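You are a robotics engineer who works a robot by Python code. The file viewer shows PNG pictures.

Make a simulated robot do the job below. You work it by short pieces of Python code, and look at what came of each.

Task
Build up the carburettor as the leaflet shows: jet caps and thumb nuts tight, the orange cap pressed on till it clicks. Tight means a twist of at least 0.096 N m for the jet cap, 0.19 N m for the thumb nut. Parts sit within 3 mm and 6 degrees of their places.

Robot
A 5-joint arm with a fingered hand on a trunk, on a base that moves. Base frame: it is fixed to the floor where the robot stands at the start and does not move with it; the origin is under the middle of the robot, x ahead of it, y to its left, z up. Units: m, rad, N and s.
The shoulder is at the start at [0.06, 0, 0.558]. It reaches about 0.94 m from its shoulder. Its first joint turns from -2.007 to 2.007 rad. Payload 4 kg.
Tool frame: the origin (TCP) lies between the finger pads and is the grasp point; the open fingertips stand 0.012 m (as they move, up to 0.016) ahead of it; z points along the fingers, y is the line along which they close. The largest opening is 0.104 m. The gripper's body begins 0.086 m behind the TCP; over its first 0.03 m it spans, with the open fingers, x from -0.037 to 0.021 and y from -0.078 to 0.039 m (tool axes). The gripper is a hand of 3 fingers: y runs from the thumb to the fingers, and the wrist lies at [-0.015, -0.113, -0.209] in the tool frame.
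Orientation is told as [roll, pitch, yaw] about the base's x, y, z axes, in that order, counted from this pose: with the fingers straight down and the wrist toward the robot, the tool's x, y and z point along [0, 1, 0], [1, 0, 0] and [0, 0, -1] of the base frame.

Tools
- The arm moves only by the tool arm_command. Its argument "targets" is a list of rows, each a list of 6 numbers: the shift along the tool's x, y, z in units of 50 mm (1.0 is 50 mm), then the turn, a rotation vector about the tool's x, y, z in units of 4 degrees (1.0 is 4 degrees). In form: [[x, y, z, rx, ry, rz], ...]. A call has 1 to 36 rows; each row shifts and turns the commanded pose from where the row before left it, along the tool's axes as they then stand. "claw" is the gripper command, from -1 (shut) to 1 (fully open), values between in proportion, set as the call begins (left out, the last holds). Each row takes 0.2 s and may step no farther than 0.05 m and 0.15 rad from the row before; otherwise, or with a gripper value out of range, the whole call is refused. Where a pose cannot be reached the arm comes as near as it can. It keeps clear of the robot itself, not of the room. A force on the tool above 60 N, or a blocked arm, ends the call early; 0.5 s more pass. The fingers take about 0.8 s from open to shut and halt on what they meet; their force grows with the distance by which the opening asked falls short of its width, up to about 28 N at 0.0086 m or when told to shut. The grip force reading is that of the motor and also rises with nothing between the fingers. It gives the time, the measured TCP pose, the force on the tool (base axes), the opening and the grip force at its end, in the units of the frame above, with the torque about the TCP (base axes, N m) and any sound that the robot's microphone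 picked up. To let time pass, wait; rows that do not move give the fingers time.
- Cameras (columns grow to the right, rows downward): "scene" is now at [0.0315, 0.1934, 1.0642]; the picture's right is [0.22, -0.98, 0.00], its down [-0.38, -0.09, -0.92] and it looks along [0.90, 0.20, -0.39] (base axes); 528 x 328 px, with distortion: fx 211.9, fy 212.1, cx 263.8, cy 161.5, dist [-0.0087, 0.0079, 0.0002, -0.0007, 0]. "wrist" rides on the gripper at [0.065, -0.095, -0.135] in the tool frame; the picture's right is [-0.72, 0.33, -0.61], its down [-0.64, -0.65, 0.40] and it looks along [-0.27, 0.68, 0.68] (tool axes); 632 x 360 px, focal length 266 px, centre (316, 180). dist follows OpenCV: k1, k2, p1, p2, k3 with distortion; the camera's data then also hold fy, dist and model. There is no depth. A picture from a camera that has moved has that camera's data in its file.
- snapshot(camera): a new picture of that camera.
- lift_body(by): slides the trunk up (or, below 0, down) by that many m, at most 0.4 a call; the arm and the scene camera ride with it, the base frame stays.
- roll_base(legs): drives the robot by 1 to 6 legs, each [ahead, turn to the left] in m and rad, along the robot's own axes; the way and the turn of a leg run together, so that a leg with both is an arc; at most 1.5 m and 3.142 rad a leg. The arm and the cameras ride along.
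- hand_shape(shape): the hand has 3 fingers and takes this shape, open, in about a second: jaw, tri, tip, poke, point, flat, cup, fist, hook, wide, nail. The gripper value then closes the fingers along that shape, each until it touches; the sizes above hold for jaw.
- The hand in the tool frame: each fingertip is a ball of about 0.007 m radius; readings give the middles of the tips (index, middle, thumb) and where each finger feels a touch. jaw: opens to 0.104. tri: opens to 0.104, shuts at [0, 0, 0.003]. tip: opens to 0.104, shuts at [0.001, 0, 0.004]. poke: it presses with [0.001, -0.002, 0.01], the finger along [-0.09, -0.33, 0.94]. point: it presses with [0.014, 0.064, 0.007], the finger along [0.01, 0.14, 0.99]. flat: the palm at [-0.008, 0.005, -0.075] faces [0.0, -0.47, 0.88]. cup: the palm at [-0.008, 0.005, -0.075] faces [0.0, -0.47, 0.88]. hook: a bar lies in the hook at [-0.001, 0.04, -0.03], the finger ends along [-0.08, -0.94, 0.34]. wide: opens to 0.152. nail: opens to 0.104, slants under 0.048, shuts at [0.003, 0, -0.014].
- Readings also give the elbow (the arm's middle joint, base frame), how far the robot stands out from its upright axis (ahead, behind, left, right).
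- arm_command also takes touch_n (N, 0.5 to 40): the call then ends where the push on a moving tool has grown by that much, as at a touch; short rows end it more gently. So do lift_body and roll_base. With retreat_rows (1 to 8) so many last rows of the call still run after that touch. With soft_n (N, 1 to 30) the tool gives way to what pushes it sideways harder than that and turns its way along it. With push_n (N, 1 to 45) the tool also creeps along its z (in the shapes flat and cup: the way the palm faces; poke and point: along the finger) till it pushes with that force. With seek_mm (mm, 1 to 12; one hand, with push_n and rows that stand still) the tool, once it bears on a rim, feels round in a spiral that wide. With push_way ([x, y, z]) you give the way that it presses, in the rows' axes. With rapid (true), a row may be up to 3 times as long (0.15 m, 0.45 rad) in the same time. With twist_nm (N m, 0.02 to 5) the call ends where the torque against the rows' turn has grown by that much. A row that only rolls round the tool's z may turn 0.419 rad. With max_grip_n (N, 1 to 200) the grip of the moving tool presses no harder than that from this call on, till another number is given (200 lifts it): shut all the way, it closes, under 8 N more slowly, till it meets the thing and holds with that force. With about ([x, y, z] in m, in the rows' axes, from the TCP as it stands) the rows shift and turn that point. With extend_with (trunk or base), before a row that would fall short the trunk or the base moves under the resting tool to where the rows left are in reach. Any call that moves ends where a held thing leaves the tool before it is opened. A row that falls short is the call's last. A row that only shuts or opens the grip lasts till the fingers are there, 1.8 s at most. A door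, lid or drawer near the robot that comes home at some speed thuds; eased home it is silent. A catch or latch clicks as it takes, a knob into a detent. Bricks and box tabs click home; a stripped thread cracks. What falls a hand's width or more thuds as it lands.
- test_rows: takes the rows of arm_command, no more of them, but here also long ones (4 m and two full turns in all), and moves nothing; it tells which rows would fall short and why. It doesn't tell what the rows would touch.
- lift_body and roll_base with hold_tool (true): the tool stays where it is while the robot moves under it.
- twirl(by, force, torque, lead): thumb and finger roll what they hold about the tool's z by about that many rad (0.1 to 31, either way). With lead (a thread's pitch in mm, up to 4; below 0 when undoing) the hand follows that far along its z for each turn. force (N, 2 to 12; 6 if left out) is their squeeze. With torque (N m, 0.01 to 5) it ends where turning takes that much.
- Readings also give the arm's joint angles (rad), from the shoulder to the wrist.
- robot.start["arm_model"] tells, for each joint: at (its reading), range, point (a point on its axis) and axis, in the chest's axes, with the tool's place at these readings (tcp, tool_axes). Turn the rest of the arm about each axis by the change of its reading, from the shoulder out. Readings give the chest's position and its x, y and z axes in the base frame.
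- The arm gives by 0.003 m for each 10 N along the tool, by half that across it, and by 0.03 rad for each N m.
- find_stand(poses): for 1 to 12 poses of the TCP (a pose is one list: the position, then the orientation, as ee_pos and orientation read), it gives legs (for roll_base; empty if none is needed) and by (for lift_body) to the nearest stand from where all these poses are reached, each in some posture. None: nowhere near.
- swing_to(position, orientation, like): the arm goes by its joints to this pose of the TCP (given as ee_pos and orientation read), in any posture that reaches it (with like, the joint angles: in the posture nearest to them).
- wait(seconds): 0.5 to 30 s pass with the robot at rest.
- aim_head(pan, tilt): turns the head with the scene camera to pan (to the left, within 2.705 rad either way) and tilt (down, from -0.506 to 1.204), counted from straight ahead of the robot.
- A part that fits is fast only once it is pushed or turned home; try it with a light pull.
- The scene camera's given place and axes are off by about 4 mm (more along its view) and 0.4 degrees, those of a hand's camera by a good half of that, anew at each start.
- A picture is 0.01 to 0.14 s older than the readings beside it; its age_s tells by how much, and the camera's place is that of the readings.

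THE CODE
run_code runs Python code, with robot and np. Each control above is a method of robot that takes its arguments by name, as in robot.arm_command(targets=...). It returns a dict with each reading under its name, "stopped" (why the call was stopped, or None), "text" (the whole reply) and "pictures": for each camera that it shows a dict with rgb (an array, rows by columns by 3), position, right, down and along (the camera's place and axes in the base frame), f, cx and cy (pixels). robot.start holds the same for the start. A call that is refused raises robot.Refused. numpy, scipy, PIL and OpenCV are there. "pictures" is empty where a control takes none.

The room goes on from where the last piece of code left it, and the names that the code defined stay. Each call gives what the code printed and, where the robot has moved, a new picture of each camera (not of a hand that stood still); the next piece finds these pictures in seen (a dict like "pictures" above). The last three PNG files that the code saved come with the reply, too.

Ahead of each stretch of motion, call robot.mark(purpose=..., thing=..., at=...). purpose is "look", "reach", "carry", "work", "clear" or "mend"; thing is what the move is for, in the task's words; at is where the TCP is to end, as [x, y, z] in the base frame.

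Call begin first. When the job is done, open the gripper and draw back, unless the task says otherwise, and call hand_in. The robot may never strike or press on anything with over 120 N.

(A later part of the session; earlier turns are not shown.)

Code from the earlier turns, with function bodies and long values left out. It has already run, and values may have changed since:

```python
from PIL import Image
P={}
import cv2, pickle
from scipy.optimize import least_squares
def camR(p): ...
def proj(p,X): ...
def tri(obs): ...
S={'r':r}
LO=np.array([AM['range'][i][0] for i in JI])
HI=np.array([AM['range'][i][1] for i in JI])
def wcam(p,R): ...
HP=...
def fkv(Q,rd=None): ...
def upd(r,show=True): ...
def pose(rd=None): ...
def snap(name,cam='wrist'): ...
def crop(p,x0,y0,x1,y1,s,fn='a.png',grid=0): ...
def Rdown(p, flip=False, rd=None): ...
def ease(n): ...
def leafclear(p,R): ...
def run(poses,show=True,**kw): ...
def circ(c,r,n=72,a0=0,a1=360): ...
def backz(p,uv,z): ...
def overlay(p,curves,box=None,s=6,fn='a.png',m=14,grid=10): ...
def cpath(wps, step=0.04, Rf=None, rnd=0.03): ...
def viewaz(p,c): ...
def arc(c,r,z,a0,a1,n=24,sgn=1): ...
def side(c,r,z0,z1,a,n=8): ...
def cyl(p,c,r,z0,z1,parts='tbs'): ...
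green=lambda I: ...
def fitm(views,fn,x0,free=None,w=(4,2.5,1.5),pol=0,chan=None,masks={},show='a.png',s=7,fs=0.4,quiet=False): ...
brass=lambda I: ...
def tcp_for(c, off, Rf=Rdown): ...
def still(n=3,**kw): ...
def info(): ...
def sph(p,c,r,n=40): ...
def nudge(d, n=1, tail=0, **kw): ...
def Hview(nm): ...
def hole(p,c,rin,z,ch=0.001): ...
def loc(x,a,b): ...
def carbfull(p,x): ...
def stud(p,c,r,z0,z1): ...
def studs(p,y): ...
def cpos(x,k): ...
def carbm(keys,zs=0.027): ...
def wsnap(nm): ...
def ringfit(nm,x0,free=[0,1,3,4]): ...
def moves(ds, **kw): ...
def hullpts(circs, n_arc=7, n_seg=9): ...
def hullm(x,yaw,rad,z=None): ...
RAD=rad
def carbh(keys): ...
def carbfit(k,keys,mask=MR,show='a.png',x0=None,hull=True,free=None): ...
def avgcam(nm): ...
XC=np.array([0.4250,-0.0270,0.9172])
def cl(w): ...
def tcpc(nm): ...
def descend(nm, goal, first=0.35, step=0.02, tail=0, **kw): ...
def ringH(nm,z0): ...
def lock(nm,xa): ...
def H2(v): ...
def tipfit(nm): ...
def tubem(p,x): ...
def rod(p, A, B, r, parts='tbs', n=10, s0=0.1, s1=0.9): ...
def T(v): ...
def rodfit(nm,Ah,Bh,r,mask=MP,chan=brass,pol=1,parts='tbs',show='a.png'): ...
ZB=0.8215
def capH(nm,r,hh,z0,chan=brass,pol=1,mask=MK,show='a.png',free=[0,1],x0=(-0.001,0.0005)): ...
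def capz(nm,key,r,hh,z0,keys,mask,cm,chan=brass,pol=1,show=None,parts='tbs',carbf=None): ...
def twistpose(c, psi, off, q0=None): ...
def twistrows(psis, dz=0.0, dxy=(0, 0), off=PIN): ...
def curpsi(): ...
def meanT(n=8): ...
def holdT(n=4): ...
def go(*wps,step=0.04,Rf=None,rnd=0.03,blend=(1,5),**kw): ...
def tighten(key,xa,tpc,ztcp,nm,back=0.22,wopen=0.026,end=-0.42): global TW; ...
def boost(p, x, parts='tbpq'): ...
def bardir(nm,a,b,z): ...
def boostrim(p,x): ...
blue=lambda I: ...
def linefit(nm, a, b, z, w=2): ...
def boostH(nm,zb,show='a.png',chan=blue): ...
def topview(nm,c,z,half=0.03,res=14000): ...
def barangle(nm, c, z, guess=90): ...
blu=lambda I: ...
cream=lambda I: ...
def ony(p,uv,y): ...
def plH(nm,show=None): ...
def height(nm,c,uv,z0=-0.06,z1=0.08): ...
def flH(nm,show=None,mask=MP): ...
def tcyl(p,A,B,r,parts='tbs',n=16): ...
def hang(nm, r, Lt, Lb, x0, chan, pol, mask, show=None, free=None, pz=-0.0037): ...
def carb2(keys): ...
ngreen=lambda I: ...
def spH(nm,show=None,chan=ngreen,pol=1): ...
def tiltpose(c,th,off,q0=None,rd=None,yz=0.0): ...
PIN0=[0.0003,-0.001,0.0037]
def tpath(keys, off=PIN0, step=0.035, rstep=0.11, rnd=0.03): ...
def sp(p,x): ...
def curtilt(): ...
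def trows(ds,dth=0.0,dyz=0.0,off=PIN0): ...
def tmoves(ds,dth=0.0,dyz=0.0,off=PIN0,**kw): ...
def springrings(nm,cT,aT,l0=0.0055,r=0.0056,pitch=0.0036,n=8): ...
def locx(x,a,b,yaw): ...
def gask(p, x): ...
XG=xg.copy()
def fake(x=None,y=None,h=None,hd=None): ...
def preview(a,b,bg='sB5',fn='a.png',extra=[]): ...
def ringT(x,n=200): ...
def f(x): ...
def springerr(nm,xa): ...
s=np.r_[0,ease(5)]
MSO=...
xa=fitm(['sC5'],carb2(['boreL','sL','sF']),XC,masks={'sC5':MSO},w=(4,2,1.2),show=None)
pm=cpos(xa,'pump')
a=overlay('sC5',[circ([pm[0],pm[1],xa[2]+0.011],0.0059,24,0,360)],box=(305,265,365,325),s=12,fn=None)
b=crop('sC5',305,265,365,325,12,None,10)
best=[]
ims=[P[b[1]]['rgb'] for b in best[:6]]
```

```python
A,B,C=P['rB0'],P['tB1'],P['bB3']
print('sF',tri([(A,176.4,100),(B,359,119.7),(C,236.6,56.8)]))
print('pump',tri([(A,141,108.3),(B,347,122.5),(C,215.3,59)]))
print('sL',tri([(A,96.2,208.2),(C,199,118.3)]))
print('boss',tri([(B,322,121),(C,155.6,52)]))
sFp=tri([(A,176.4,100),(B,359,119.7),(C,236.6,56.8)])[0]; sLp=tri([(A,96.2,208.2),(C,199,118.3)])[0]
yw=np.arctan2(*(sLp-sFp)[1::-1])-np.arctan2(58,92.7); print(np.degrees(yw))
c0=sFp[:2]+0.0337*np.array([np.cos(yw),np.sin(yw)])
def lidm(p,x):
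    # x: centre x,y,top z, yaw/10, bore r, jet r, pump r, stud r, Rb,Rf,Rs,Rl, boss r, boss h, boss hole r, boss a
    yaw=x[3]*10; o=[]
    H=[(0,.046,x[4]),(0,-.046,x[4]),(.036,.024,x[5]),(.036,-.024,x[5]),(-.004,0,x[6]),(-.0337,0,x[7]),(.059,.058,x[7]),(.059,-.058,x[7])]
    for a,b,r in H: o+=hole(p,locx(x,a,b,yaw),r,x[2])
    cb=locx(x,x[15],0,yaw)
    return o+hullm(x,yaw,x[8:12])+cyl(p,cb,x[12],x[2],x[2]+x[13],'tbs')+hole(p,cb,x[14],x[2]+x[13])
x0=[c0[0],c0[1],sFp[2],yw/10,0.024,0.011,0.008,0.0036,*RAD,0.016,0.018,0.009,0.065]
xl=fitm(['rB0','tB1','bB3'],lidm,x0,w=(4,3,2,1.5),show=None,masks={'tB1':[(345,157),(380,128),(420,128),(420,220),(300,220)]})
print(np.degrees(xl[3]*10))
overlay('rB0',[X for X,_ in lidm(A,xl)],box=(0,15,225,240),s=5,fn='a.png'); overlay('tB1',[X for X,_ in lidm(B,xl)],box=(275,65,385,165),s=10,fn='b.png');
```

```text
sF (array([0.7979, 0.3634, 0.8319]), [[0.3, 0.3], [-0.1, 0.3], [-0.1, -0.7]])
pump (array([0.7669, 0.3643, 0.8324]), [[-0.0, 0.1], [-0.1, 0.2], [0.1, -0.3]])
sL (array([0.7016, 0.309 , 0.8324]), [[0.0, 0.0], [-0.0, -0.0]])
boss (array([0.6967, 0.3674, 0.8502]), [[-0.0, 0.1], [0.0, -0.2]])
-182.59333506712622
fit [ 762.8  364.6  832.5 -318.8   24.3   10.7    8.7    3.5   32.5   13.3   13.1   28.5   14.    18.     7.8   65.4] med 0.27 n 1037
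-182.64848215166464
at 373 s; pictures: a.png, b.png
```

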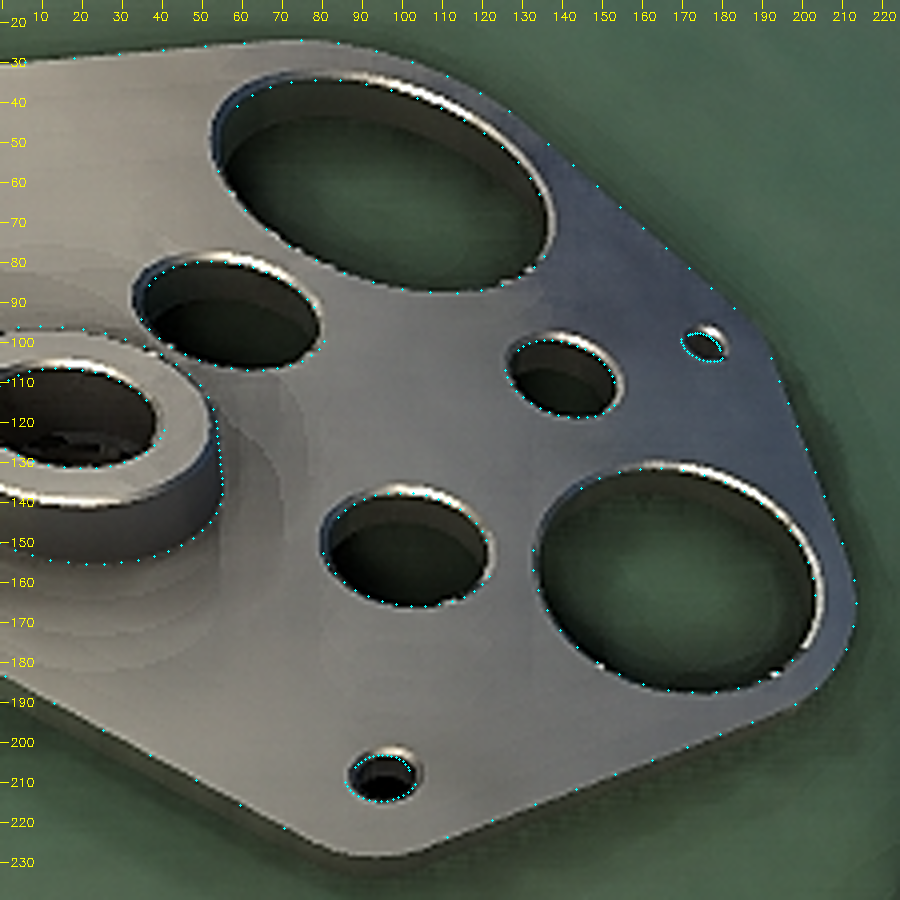

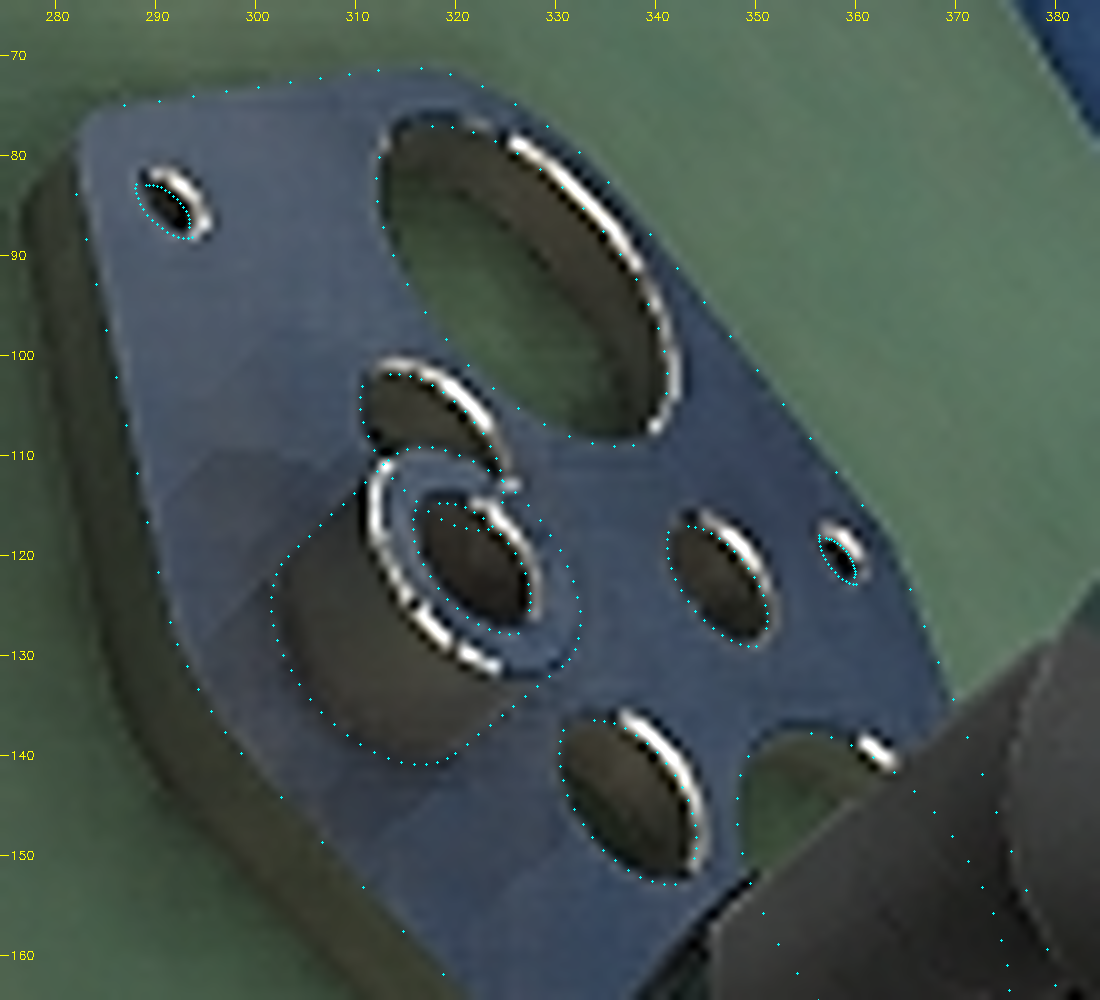

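```python
XL=xl.copy()
def gpose(c,g,off,q0,rd=None):
    # pose with tool point off at c and the tool-frame vector g pointing straight down
    off=np.array(off); c=np.array(c); g=np.array(g)/np.linalg.norm(g)
    def f(q):
        a,b=fkv(q,rd); return np.r_[a[0]+b[0]@off-c,0.1*(b[0]@g-[0,0,-1])]
    o=least_squares(f,np.clip(q0,LO+1e-6,HI-1e-6),bounds=(LO,HI),xtol=1e-12,ftol=1e-12,gtol=1e-14); a,b=fkv(o.x,rd)
    return a[0],b[0],o.x,np.abs(f(o.x)).max()
def gth(th,yz=0): return np.array([-np.sin(th),-yz,np.cos(th)])
for h in (1.046,1.10,1.15,1.2,1.3):
    s=''
    for z in (0.95,0.99,1.02):
        ok=[r for r in np.arange(0.40,0.6,0.005) if gpose([0.06+r,0,z],gth(np.radians(7)),[0,0,.004],[0,0.9,1.0,1.8,-2.95],fake(0,0,h))[3]<1e-4]
        s+=' z%.2f r<=%.3f'%(z,max(ok) if ok else 0)
    ok=[r for r in np.arange(0.6,0.85,0.005) if gpose([0.06+r,0,0.842],gth(np.radians(7)),[0,0,.004],[0,0.9,1.0,0.3,0.2],fake(0,0,h))[3]<1e-4]
    print(h,s,'normal',max(ok))
print(gpose([0.54,0,0.99],gth(np.radians(7)),[0,0,.004],[0,0.9,1.0,1.8,-2.95],fake(0,0,1.046)))
snap('sS3','scene'); crop('sS3',130,110,420,328,4,'a.png',20);
```

```text
1.046  z0.95 r<=0.540 z0.99 r<=0.515 z1.02 r<=0.490 normal 0.8150000000000002
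1.1  z0.95 r<=0.560 z0.99 r<=0.545 z1.02 r<=0.530 normal 0.8150000000000002
1.15  z0.95 r<=0.570 z0.99 r<=0.565 z1.02 r<=0.555 normal 0.8100000000000002
1.2  z0.95 r<=0.575 z0.99 r<=0.575 z1.02 r<=0.570 normal 0.8000000000000002
1.3  z0.95 r<=0.565 z0.99 r<=0.570 z1.02 r<=0.575 normal 0.7700000000000001
(array([0.5401, 0.0005, 0.994 ]), array([[-0.1125, -0.9936, -0.0138],
       [-0.9861,  0.1134, -0.1211],
       [ 0.1219,  0.    , -0.9925]]), array([-0.0469,  0.713 ,  1.1847,  1.8994, -2.9403]), np.float64(2.220446049250313e-16))
at 373 s; pictures: a.png
```

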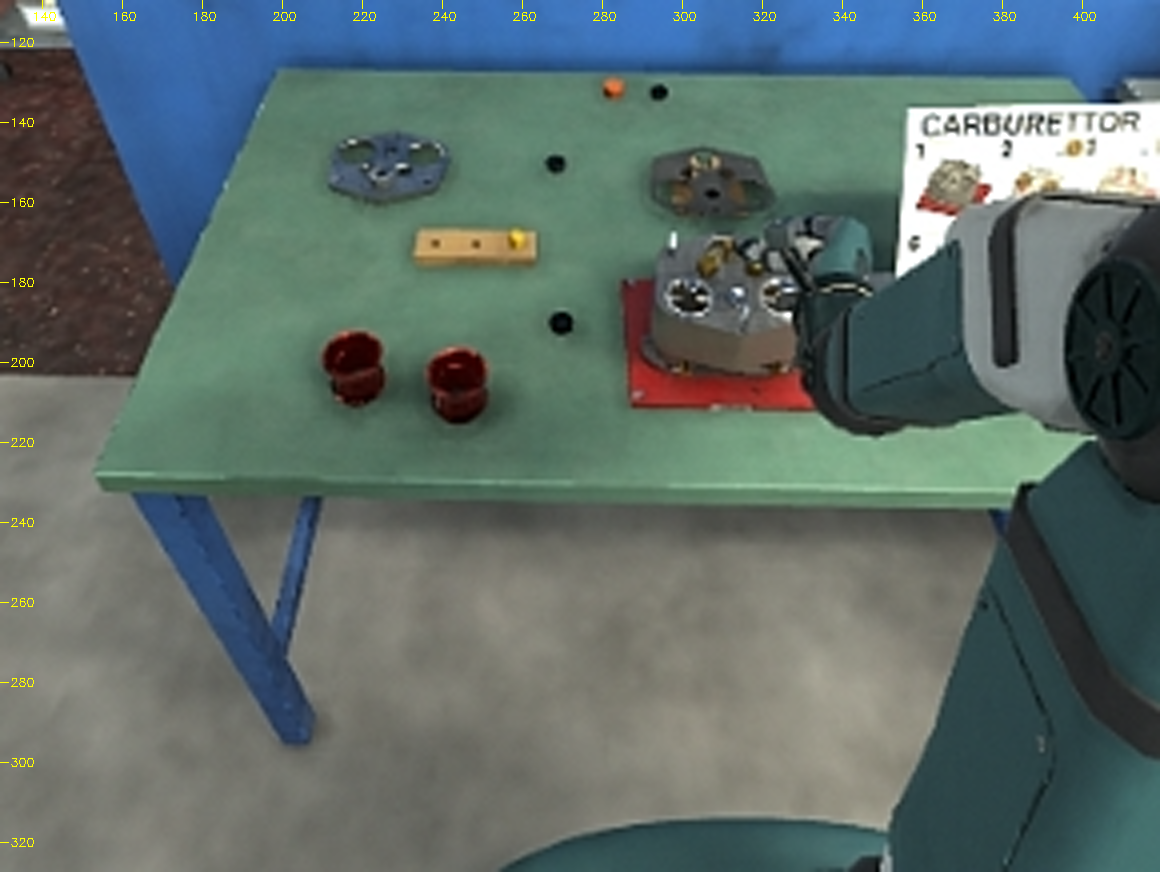

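```python
print('leg foot',backz(P['sS3'],[(200,295),(207,295),(208,287)],0.0),'bench corner',backz(P['sS3'],[(153.5,227.5)],ZB))
print('board corners', tri([(P['bA8'],223.3,87.5),(P['sC0'],333,331.5),(P['sC2'],244.5,226.3)]), tri([(P['bA8'],284,115),(P['sC2'],289.5,194)]))
g=np.array(XG[:2]); 
for nm,uv in (('sA3',[(278.5,281),(282,284),(294,293.5),(298.5,296.5)]),):
    for z in (0.833,0.835): print(z,(backz(P[nm],uv,z)[:,:2]-g)*1000)
for z in (0.824,0.828): print(z,(backz(P['sA3'],[(281,288.5),(289,294),(235,303),(206,352)],z)[:,:2]-g)*1000)
```

```text
leg foot [[0.3153 0.578  0.    ]
 [0.3153 0.5336 0.    ]
 [0.3612 0.5364 0.    ]] bench corner [[0.2942 0.5818 0.8215]]
board corners (array([ 0.6453, -0.0086,  0.8246]), [[0.5, 0.3], [-0.9, 1.0], [0.3, -0.3]]) (array([ 0.6497, -0.0975,  0.8198]), [[-0.0, 0.0], [0.0, -0.0]])
0.833 [[ 73.5298  13.8633]
 [ 73.1386   7.959 ]
 [ 72.5606 -12.2021]
 [ 72.9066 -19.6137]]
0.835 [[ 72.6662  14.7337]
 [ 72.2776   8.8693]
 [ 71.7035 -11.1557]
 [ 72.0472 -18.5172]]
0.824 [[ 71.7239   2.4748]
 [ 72.124  -10.7144]
 [ 29.194   44.9132]
 [-20.3087  45.5998]]
0.828 [[ 70.0712   4.3135]
 [ 70.4661  -8.7027]
 [ 28.0988  46.1957]
 [-20.755   46.8733]]
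at 373 s; pictures: none, as the robot has not moved
```

```python
GY=XG[3]*10
gc=np.r_[locx(XG,0.0235,0.012,GY),0.875]
robot.mark(purpose='reach',thing='gasket',at=[gc[0],gc[1],0.825])
upd(robot.roll_base(legs=[[-0.05-S['r']['chest position'][0],0]])); print(S['r']['chest position'],S['r']['robot x, y, heading'])
tp,tR=pose(); c0=tp+tR@np.array(PIN0)
ps=tpath([(np.array([gc[0],gc[1],0.97]),np.radians(6)),(np.array([gc[0],gc[1],0.925]),0.0),(gc,0.0)],off=[0,0,0],step=0.04,rstep=0.13,rnd=0.04)
print(len(ps),min(leafclear(a,b) for a,b in ps)); print(np.round([ (a+HP@b.T)[[2,3,4,5,6,8],2].min() for a,b in ps],3))
run(ps,claw=1,max_grip_n=200)
upd(robot.hand_shape(shape='wide')); info()
wsnap('gA0'); snap('gS0','scene')
uv=proj(P['gS0'],pose()[0])[0].astype(int)
crop('gS0',uv[0]-45,uv[1]-50,uv[0]+45,uv[1]+30,10,'b.png',10)
Image.fromarray(cv2.resize(P['gA0']['rgb'],None,fx=2,fy=2,interpolation=cv2.INTER_CUBIC)).save('a.png')
```

```text
t 373.6 pos [0.5306, -0.0334, 1.0026] ori [1.056, -0.001, -0.996] F [0.8, -0.8, -0.7] T [0.03, 0.03, 0.03] w 0.0178 g 0.0 stop None
[-0.0455, 0.0008, 1.0464] [-0.047, -0.0031, -0.006]
17 0.05397218074968015
[0.996 0.993 0.99  0.987 0.984 0.981 0.978 0.976 0.973 0.97  0.967 0.964 0.96  0.947 0.916 0.882 0.865]
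t 377.5 pos [0.6977, -0.0408, 0.8758] ori [0.0, 0.001, -0.083] F [-0.3, 0.0, -0.2] T [0.0, -0.03, 0.01] w 0.0984 g 0.1 stop None
   err [-1.5301 -0.0222  0.8   ] [ 0.0001  0.001  -0.0002]
t 378.4 pos [0.6978, -0.0408, 0.8762] ori [0.0, -0.001, -0.083] F [-0.3, -0.4, -0.3] T [0.01, -0.01, 0.01] w 0.1498 g 0.3 stop None
shape: wide
fingertips: [[0.0057, 0.0829, -0.0139], [-0.0108, 0.0813, -0.0121], [0.004, -0.0835, -0.0139]]
at 378 s; pictures: scene, wrist, b.png, a.png
```

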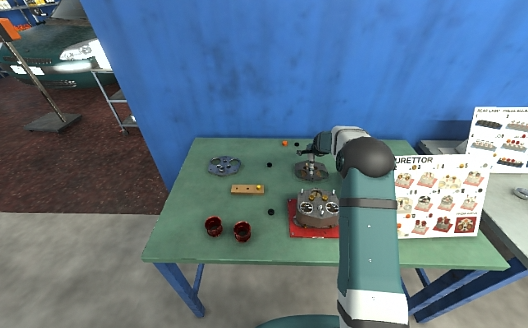

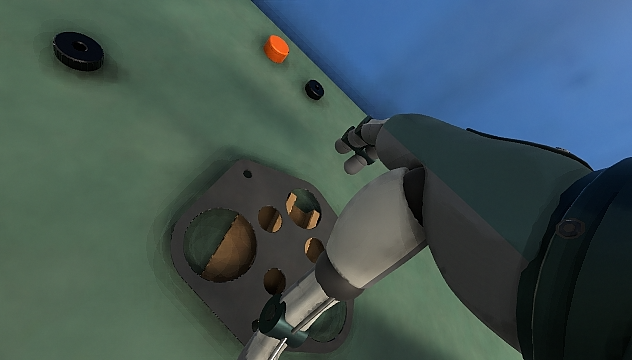

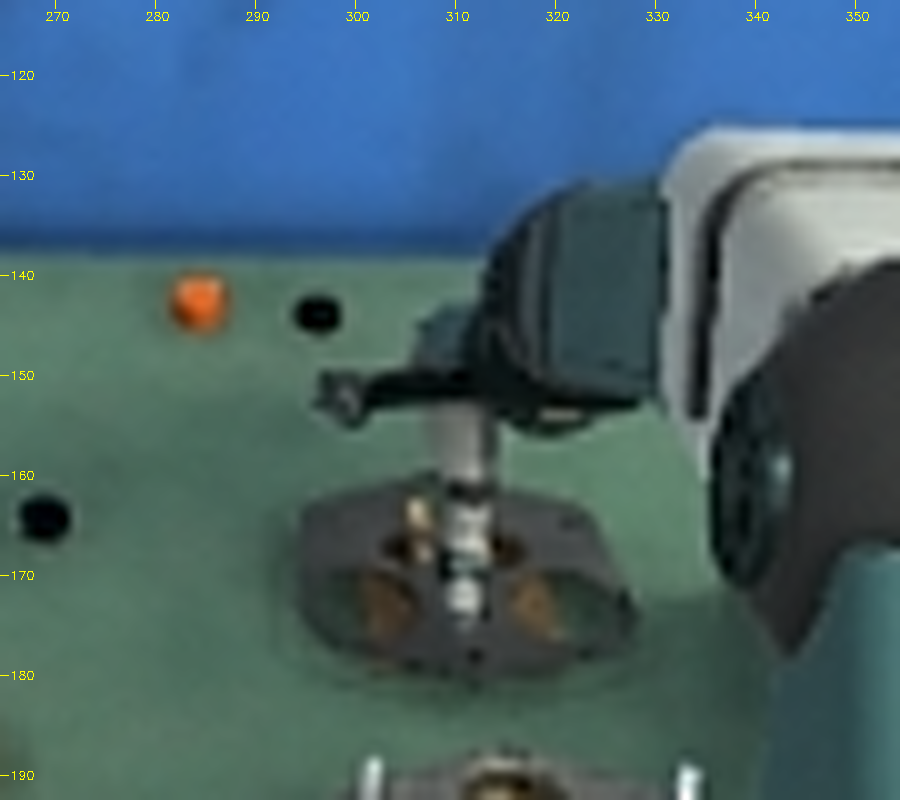

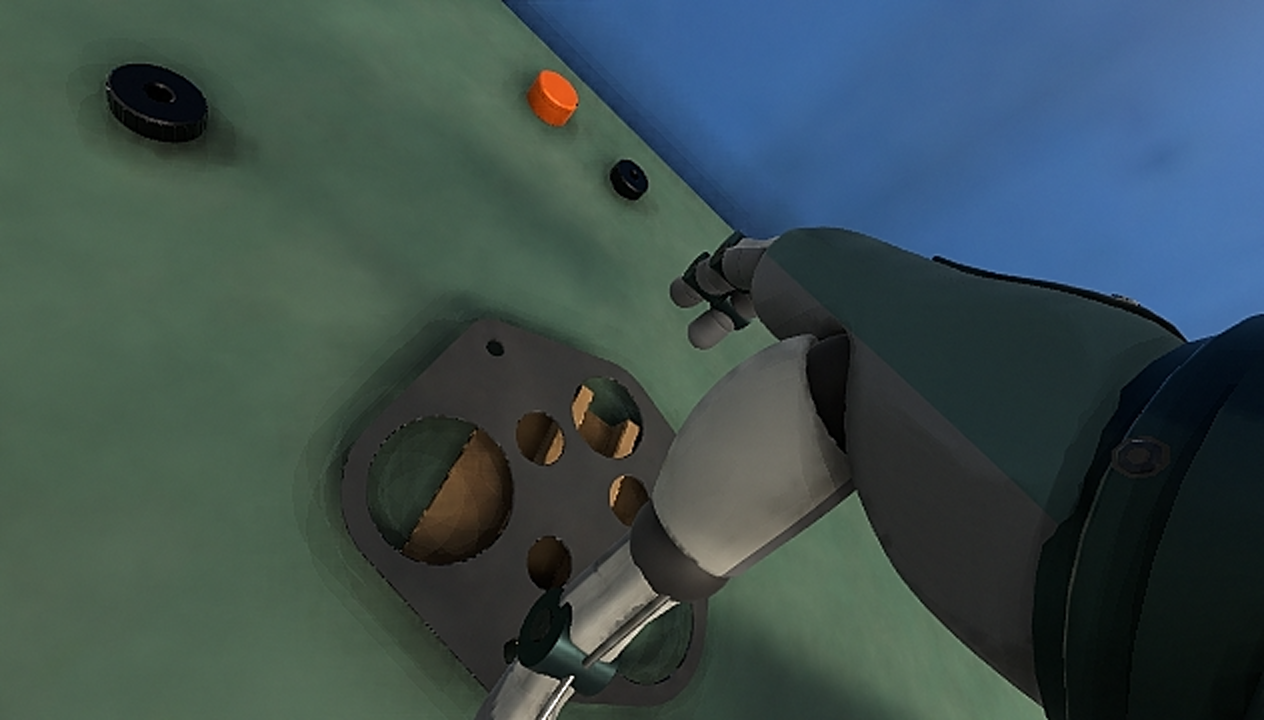

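```python
camT=wcam(np.zeros(3),np.eye(3))
def onx(uv,x):
    d=np.array([(uv[0]-316)/266.1,(uv[1]-180)/266.1,1])@camR(camT).T; return (camT['position']+d*(x-camT['position'][0])/d[0])*1000
for nm,uv,x in [('IP face',(271,313),0.012),('IP mid',(283,321),0.004),('distal',(258,355),0.004),('prox',(312,296),0.003),('MCP',(338,275),0.002),('inner edge prox',(300,282),0.004),('inner edge dist',(245,346),0.004),('inner MCP',(316,262),0.004),('idx tip',(342,146),0.0057),('idx DIP',(352,138),0.0057),('mid tip',(352,166),-0.0108),('mid DIP',(365,155),-0.0108)]:
    print(nm,onx(uv,x).round(1))
print(proj(camT,[[0.004,-0.0835,-0.0139],[0.0057,0.0829,-0.0139],[-0.0108,0.0813,-0.0121]]))
MW=[(236,360),(256,322),(268,296),(284,292),(312,268),(324,245),(345,195),(375,172),(345,178),(330,148),(345,125),(385,110),(632,160),(632,360),(520,360),(428,250),(362,292),(340,303),(310,340),(290,360)]
xg=fitm(['gA0'],gask,XG,free=[0,1,2,3],w=(4,2.5,1.5),masks={'gA0':MW},show='a.png')
print(tcpc('gA0'))
```

```text
IP face [ 12.  -66.2 -32.2]
IP mid [  4.  -65.3 -29.4]
distal [  4.  -78.7 -20.3]
prox [  3.  -55.2 -42.9]
MCP [  2.  -46.9 -54.7]
inner edge prox [  4.  -47.4 -30.5]
inner edge dist [  4.  -75.6  -4.2]
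inner MCP [  4.  -38.3 -37.8]
idx tip [  5.7  77.6 -13.4]
idx DIP [  5.7  79.3 -24.6]
mid tip [-10.8  69.2 -11.9]
mid DIP [-10.8  74.2 -25.2]
[[245.3778 367.0199]
 [344.0453 142.1445]
 [355.4083 157.2609]]
fit [675.8 -52.1 837.9  -1.6  25.1  11.    9.4  18.7   3.6  32.3  14.4  12.5  28.2 -34.5  58.3  57.9] med 0.24 n 225
[ 0.6978 -0.0403  0.8764]
at 378 s; pictures: a.png
```

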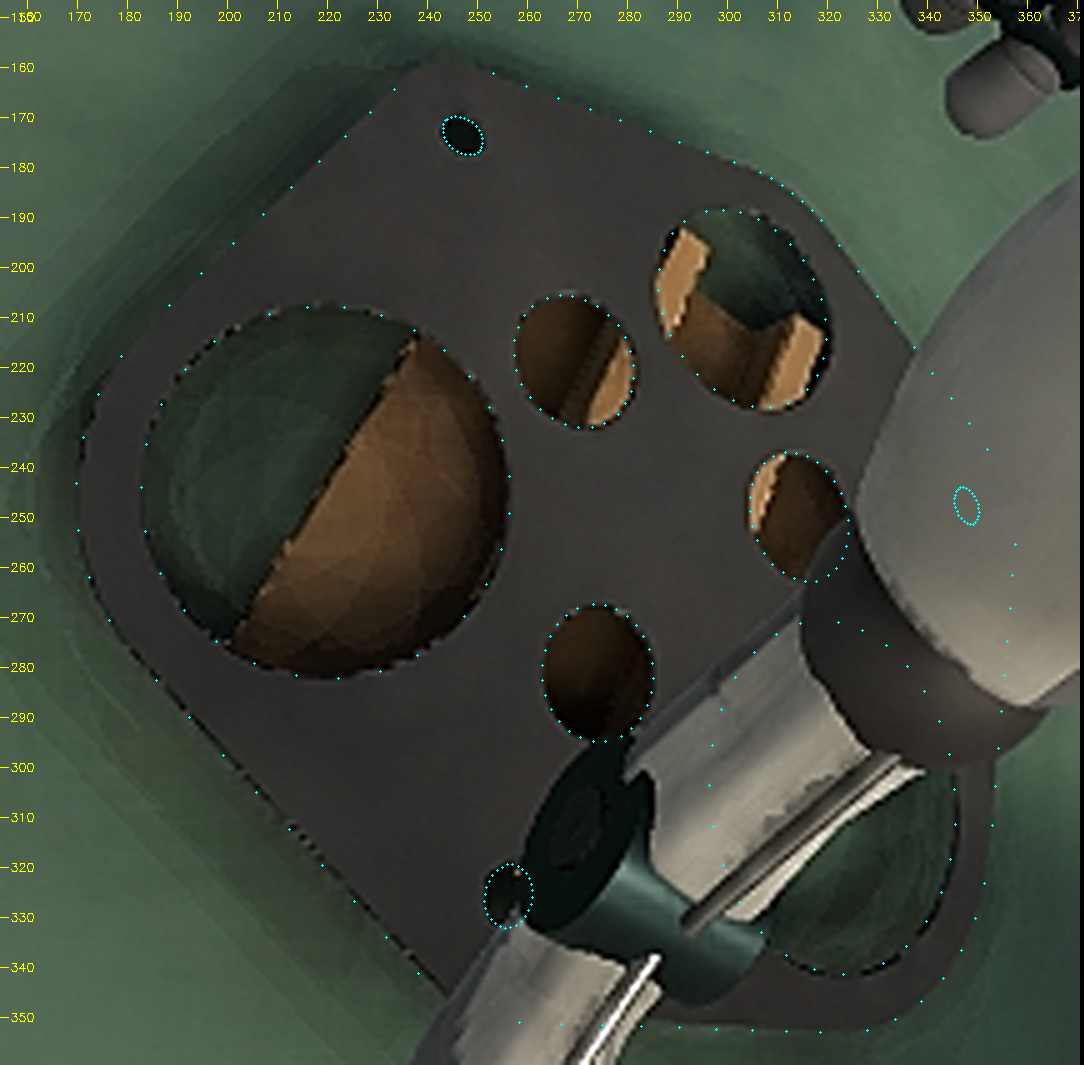

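```python
XG=xg.copy(); GY=XG[3]*10
def hullsd(q,rad=XG[9:13]):
    Rb,Rf,Rs,Rl=rad; C=np.array([(-.0337,0,Rf),(0,-.046,Rb),(.059,-.058,Rs),(.065,0,Rl),(.059,.058,Rs),(0,.046,Rb)])
    t=np.linspace(0,2*np.pi,1441); N=np.c_[np.cos(t),np.sin(t)]; sup=(N@C[:,:2].T+C[:,2]).max(1); d=N@np.array(q)-sup; i=d.argmax(); return d[i],np.degrees(t[i])
def gaskgrip(xg,lat=0.002):
    gy=xg[3]*10; M=np.array([[np.cos(gy),-np.sin(gy)],[np.sin(gy),np.cos(gy)]]); p=np.r_[locx(xg,0.048,-0.052,gy),0.84]
    for it in range(3):
        R=Rdown(p); ux=M.T@R[:2,0]; uy=M.T@R[:2,1]
        th=np.array([0,-0.046])+ux*lat+uy*np.sqrt(0.0181**2-lat**2); L=[]
        for xx in (0.0055,-0.0115):
            ts=np.linspace(0.04,0.09,501); t=[t for t in ts if hullsd(th+ux*xx+uy*t)[0]>0.007][0]; L.append((t,hullsd(th+ux*xx+uy*t)[1]))
        p[:2]=xg[:2]+M@(th+uy*(np.mean([l[0] for l in L])/2+0.0005)-ux*0.0005)
    return p,L,np.degrees(np.arctan2(uy[1],uy[0]))
for lat in (0,0.003,0.005): print(gaskgrip(XG,lat))
```

```text
(array([ 0.7237, -0.107 ,  0.84  ]), [(np.float64(0.0639), np.float64(338.5)), (np.float64(0.0595), np.float64(324.25))], np.float64(-8.93028114110675))
(array([ 0.7246, -0.1039,  0.84  ]), [(np.float64(0.065), np.float64(338.5)), (np.float64(0.061), np.float64(334.75))], np.float64(-8.67497716258461))
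(array([ 0.725 , -0.1018,  0.84  ]), [(np.float64(0.066), np.float64(338.5)), (np.float64(0.062), np.float64(338.25))], np.float64(-8.504795290849932))
at 378 s; pictures: none, as the robot has not moved
```

```python
gp=gaskgrip(XG,0.003)[0]
robot.mark(purpose='reach',thing='gasket',at=[gp[0],gp[1],0.840])
upd(robot.hand_shape(shape='jaw'))
d=np.r_[gp[:2],0.858]-tcpc('gA0'); s=np.r_[0,ease(5)]; h=np.clip(s/0.8,0,1); pts=np.c_[h*d[0],h*d[1],s**2*d[2]]
moves(list(np.diff(pts,axis=0)),claw=cl(0.062)); info()
wsnap('gA1')
Image.fromarray(cv2.resize(P['gA1']['rgb'],None,fx=2,fy=2,interpolation=cv2.INTER_CUBIC)).save('a.png')
```

```text
t 379.3 pos [0.6978, -0.0409, 0.8762] ori [0.0, -0.001, -0.083] F [-0.1, 0.5, -0.2] T [0.03, 0.02, 0.0] w 0.097 g 0.1 stop None
t 380.7 pos [0.7255, -0.1045, 0.859] ori [0.003, -0.001, -0.17] F [-0.6, 0.2, 0.9] T [0.01, 0.02, 0.0] w 0.0623 g 0.1 stop None
shape: jaw
fingertips: [[0.0062, 0.0371, 0.0043], [-0.0109, 0.0377, 0.0037], [-0.0002, -0.0379, 0.0027]]
at 381 s; pictures: scene, wrist, a.png
```

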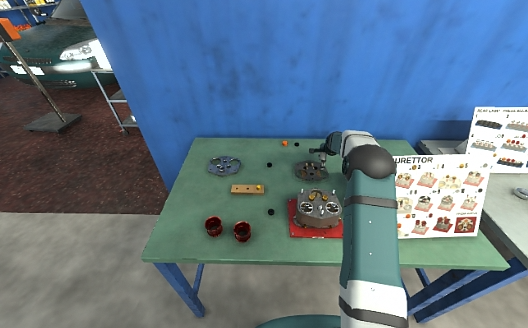

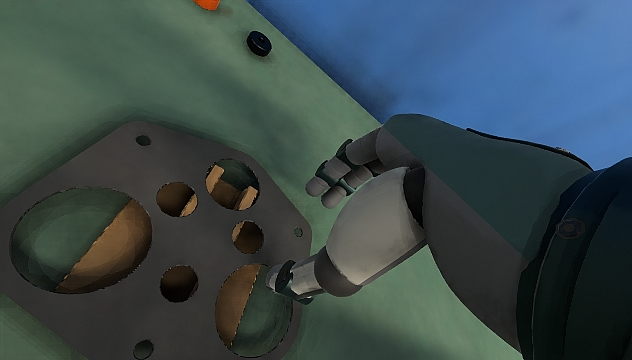

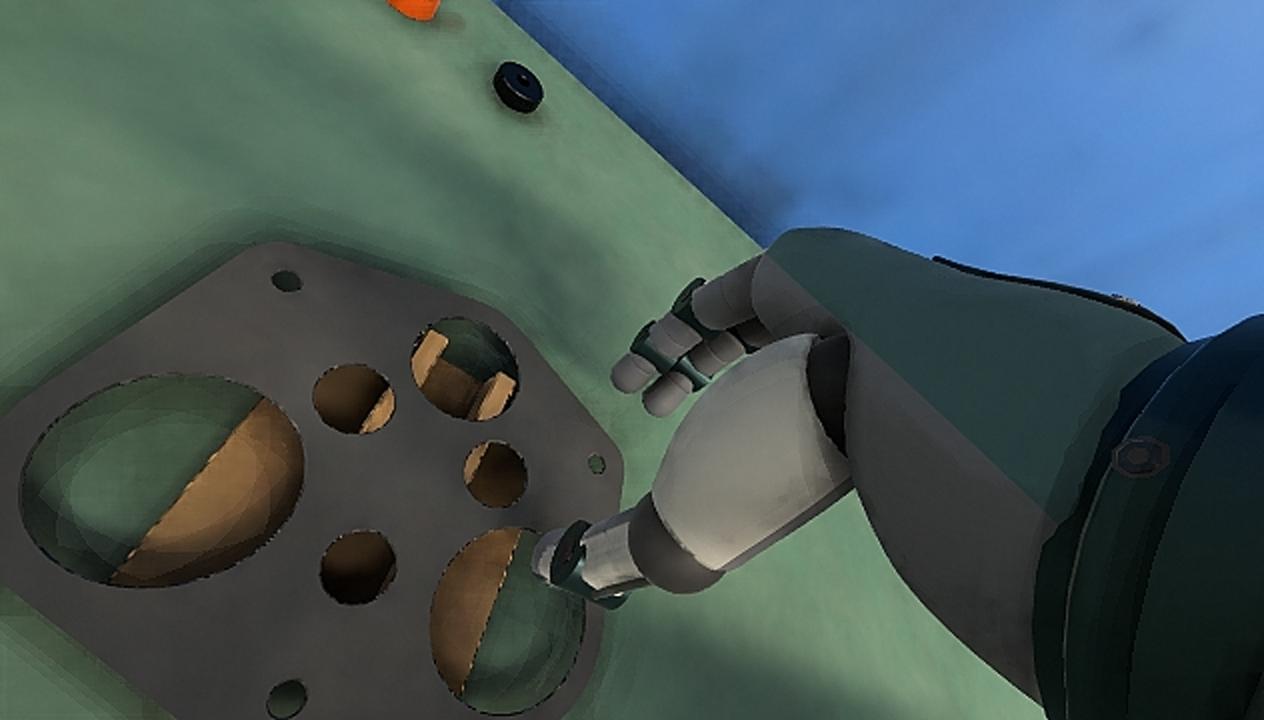

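```python
MJ=[(262,284),(266,264),(290,256),(322,245),(330,215),(318,212),(302,192),(304,178),(340,138),(385,110),(632,160),(632,360),(520,360),(428,250),(362,296),(335,301),(312,308),(280,300)]
xg=fitm(['gA1'],gask,XG,free=[0,1,2,3],w=(4,2.5,1.5),masks={'gA1':MJ},show=None)
xg2=fitm(['gA1'],gask,xg,w=(2,1.5,1.2),masks={'gA1':MJ},show=None)
overlay('gA1',[X for X,_ in gask(P['gA1'],xg2)],box=(0,110,340,360),s=4)
tpc=tcpc('gA1'); tp,tR=pose(); print(tpc)
M=np.array([[np.cos(xg[3]*10),-np.sin(xg[3]*10)],[np.sin(xg[3]*10),np.cos(xg[3]*10)]])
for t in S['r']['fingertips']:
    w=tpc+tR@np.array(t); q=M.T@(w[:2]-xg[:2]); print(q*1000,(w[2]-xg[2])*1000,hullsd(q))
for nm,uv,x in [('IP face',(284,276),0.009),('IP mid',(293,284),0.0),('prox',(312,276),0.0),('MCP',(338,272),0.0)]:
    print(nm,onx(uv,x).round(1))
print(proj(camT,S['r']['fingertips']))
crop('gA1',255,160,375,315,7,'b.png',10);
```

```text
fit [674.7 -51.9 838.4  -2.   25.1  11.    9.4  18.7   3.6  32.3  14.4  12.5  28.2 -34.5  58.3  57.9] med 0.43 n 276
fit [674.5 -51.9 839.3  -2.1  25.   11.    9.1  19.2   3.9  31.5  14.3  12.5  27.8 -34.   57.8  57.7] med 0.24 n 286
[ 0.7249 -0.1038  0.8585]
[ 88.792  -50.2937] 15.795974499180797 (np.float64(0.012367978769047258), np.float64(338.5))
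[ 86.8351 -67.2936] 16.345271601684196 (np.float64(0.01679143952158854), np.float64(338.25))
[ 13.6738 -45.445 ] 17.30176655008986 (np.float64(-0.031058505520728315), np.float64(277.75))
IP face [  9.  -45.9 -22.3]
IP mid [  0.  -44.1 -16.9]
prox [  0.  -42.2 -32.1]
MCP [  0.  -43.7 -51.3]
[[312.3196 186.5745]
 [328.7341 199.5294]
 [278.5927 279.1103]]
at 381 s; pictures: a.png, b.png
```

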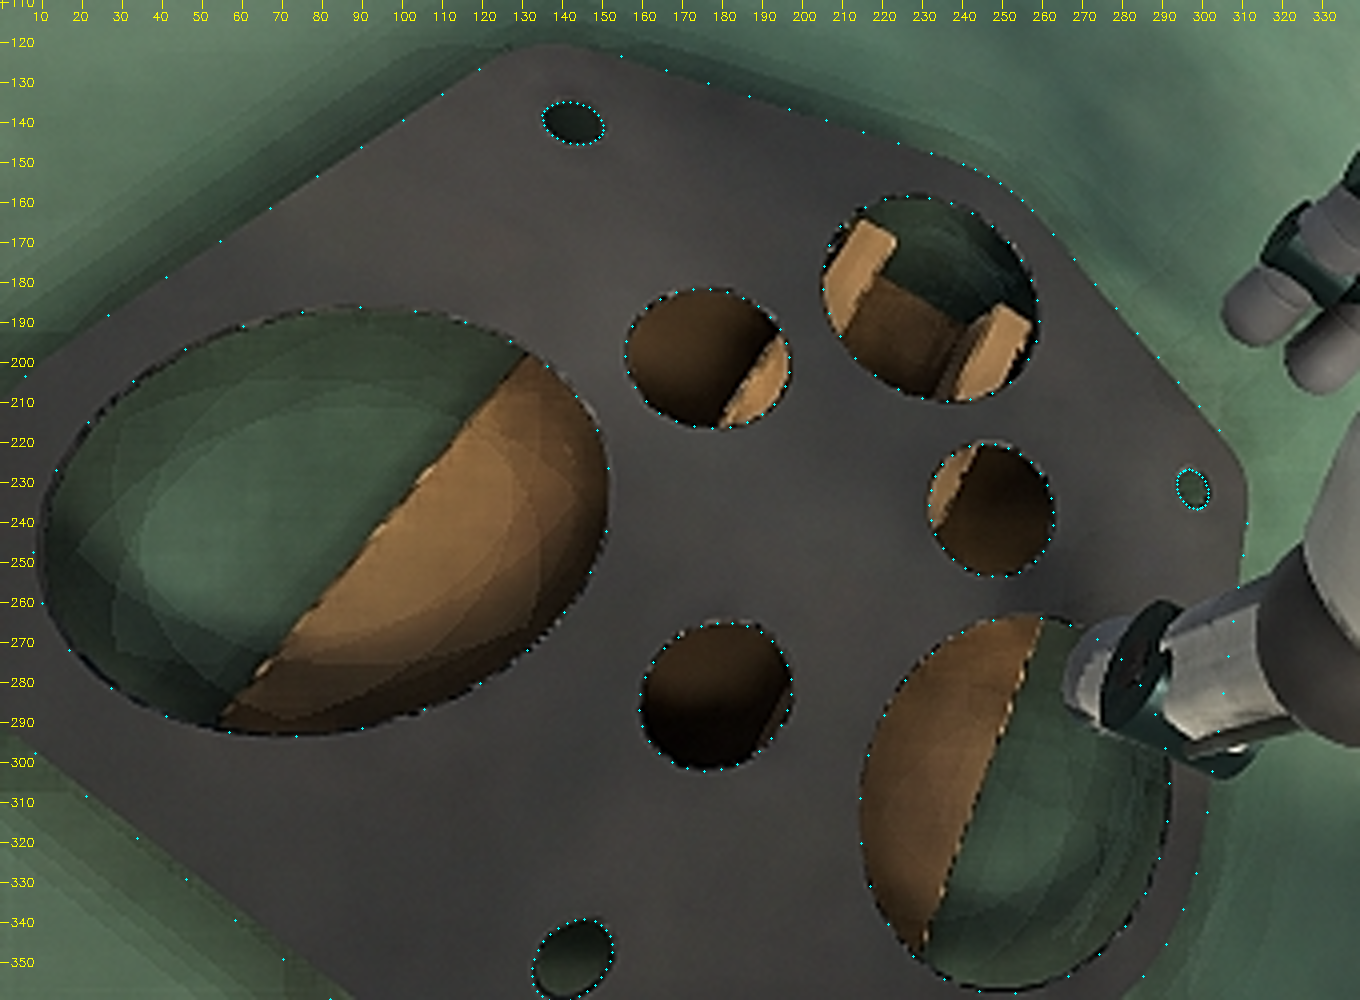

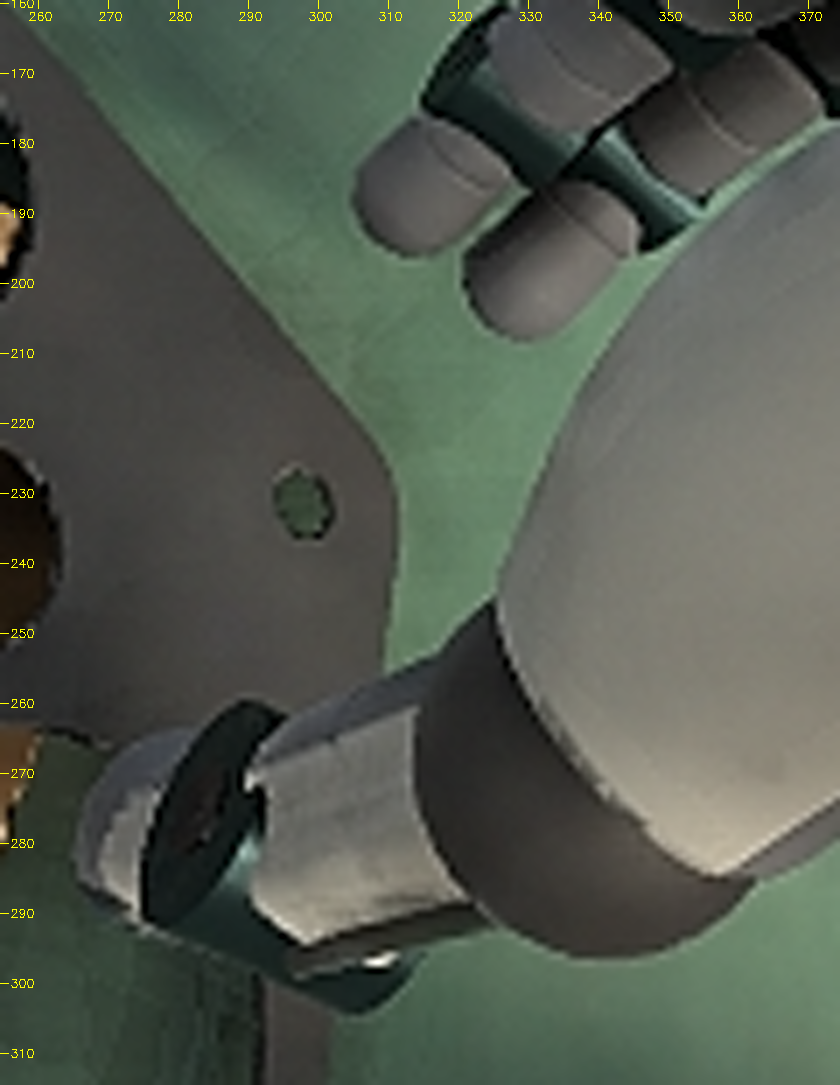

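```python
XG2=xg2.copy()
moves([[-0.0004,0,-0.005],[-0.0003,0,-0.007],[0,0,-0.004],[0,0,-0.0015]],touch_n=3)
wsnap('gA2'); xg=fitm(['gA2'],gask,XG2,free=[0,1,2,3],w=(4,2.5,1.5),masks={'gA2':MJ},show=None)
def tipsrel(nm,xg):
    tpc=tcpc(nm); tp,tR=pose(P[nm]['rd']); M=np.array([[np.cos(xg[3]*10),-np.sin(xg[3]*10)],[np.sin(xg[3]*10),np.cos(xg[3]*10)]])
    for t in P[nm]['rd']['fingertips']:
        w=tpc+tR@np.array(t); q=M.T@(w[:2]-xg[:2]); print((q*1000).round(1),'z',round((w[2]-xg[2])*1000,1),'edge',round(hullsd(q)[0]*1000,1))
tipsrel('gA2',xg); crop('gA2',235,160,375,315,7,'a.png',10);
```

```text
t 381.9 pos [0.7238, -0.1056, 0.8424] ori [0.003, -0.002, -0.17] F [-0.4, -0.6, -0.3] T [0.01, -0.03, -0.01] w 0.0627 g 0.1 stop None
fit [673.3 -53.3 839.4  -2.2  25.   11.    9.1  19.2   3.9  31.5  14.3  12.5  27.8 -34.   57.8  57.7] med 0.29 n 266
[ 88.4 -50.4] z -1.4 edge 12.1
[ 86.5 -67.4] z -0.9 edge 16.5
[ 11.8 -45.9] z -0.2 edge -30.9
at 382 s; pictures: scene, wrist, a.png
```

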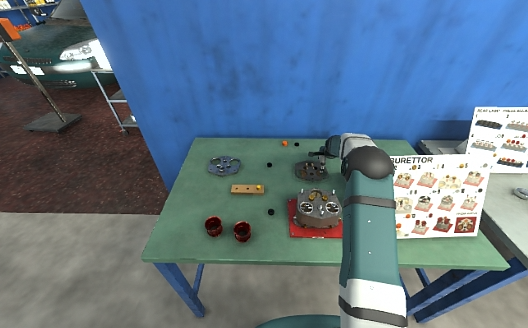

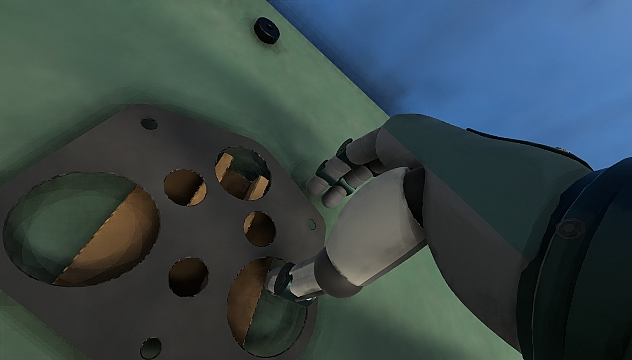

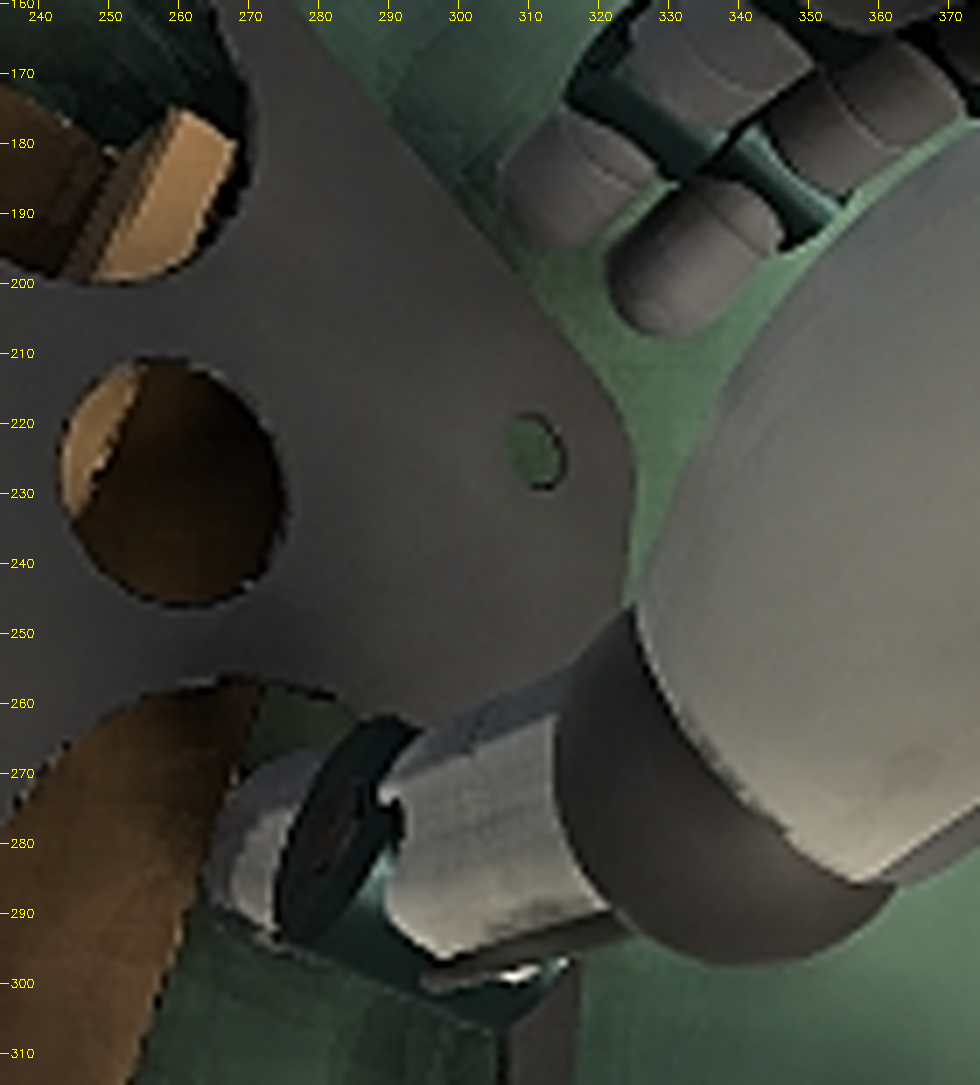

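```python
moves([[0.0003,0,-0.0005],[0,0,0],[0,0,0],[0,0,0]],claw=-1,max_grip_n=12); info()
wsnap('gA3'); xg=fitm(['gA3'],gask,np.r_[xg[:4],XG2[4:]],free=[0,1,2,3],w=(4,2.5,1.5),masks={'gA3':MJ},show=None); tipsrel('gA3',xg)
crop('gA3',235,160,375,315,7,'a.png',10);
```

```text
t 383.8 pos [0.7237, -0.105, 0.8399] ori [0.003, -0.001, -0.17] F [-0.6, 0.9, 0.0] T [0.01, -0.03, 0.01] w 0.0329 g 4.9 stop None
mean force: [0.27, 0.12, -0.2]
shape: jaw
fingertips: [[0.0051, 0.0179, 0.0022], [-0.0109, 0.0183, 0.0022], [0.0012, -0.0182, 0.0009]]
touch: [[0.009, 0.0253, -0.019], -, [-0.0009, -0.0217, -0.0181]]
fit [673.4 -53.7 840.7   0.3  25.   11.    9.1  19.2   3.9  31.5  14.3  12.5  27.8 -34.   57.8  57.7] med 0.57 n 55
[ 68.6 -49.2] z -3.0 edge -6.8
[ 66.3 -65. ] z -3.1 edge -2.4
[ 32.4 -46.9] z -1.8 edge -27.1
at 384 s; pictures: scene, wrist, a.png
```

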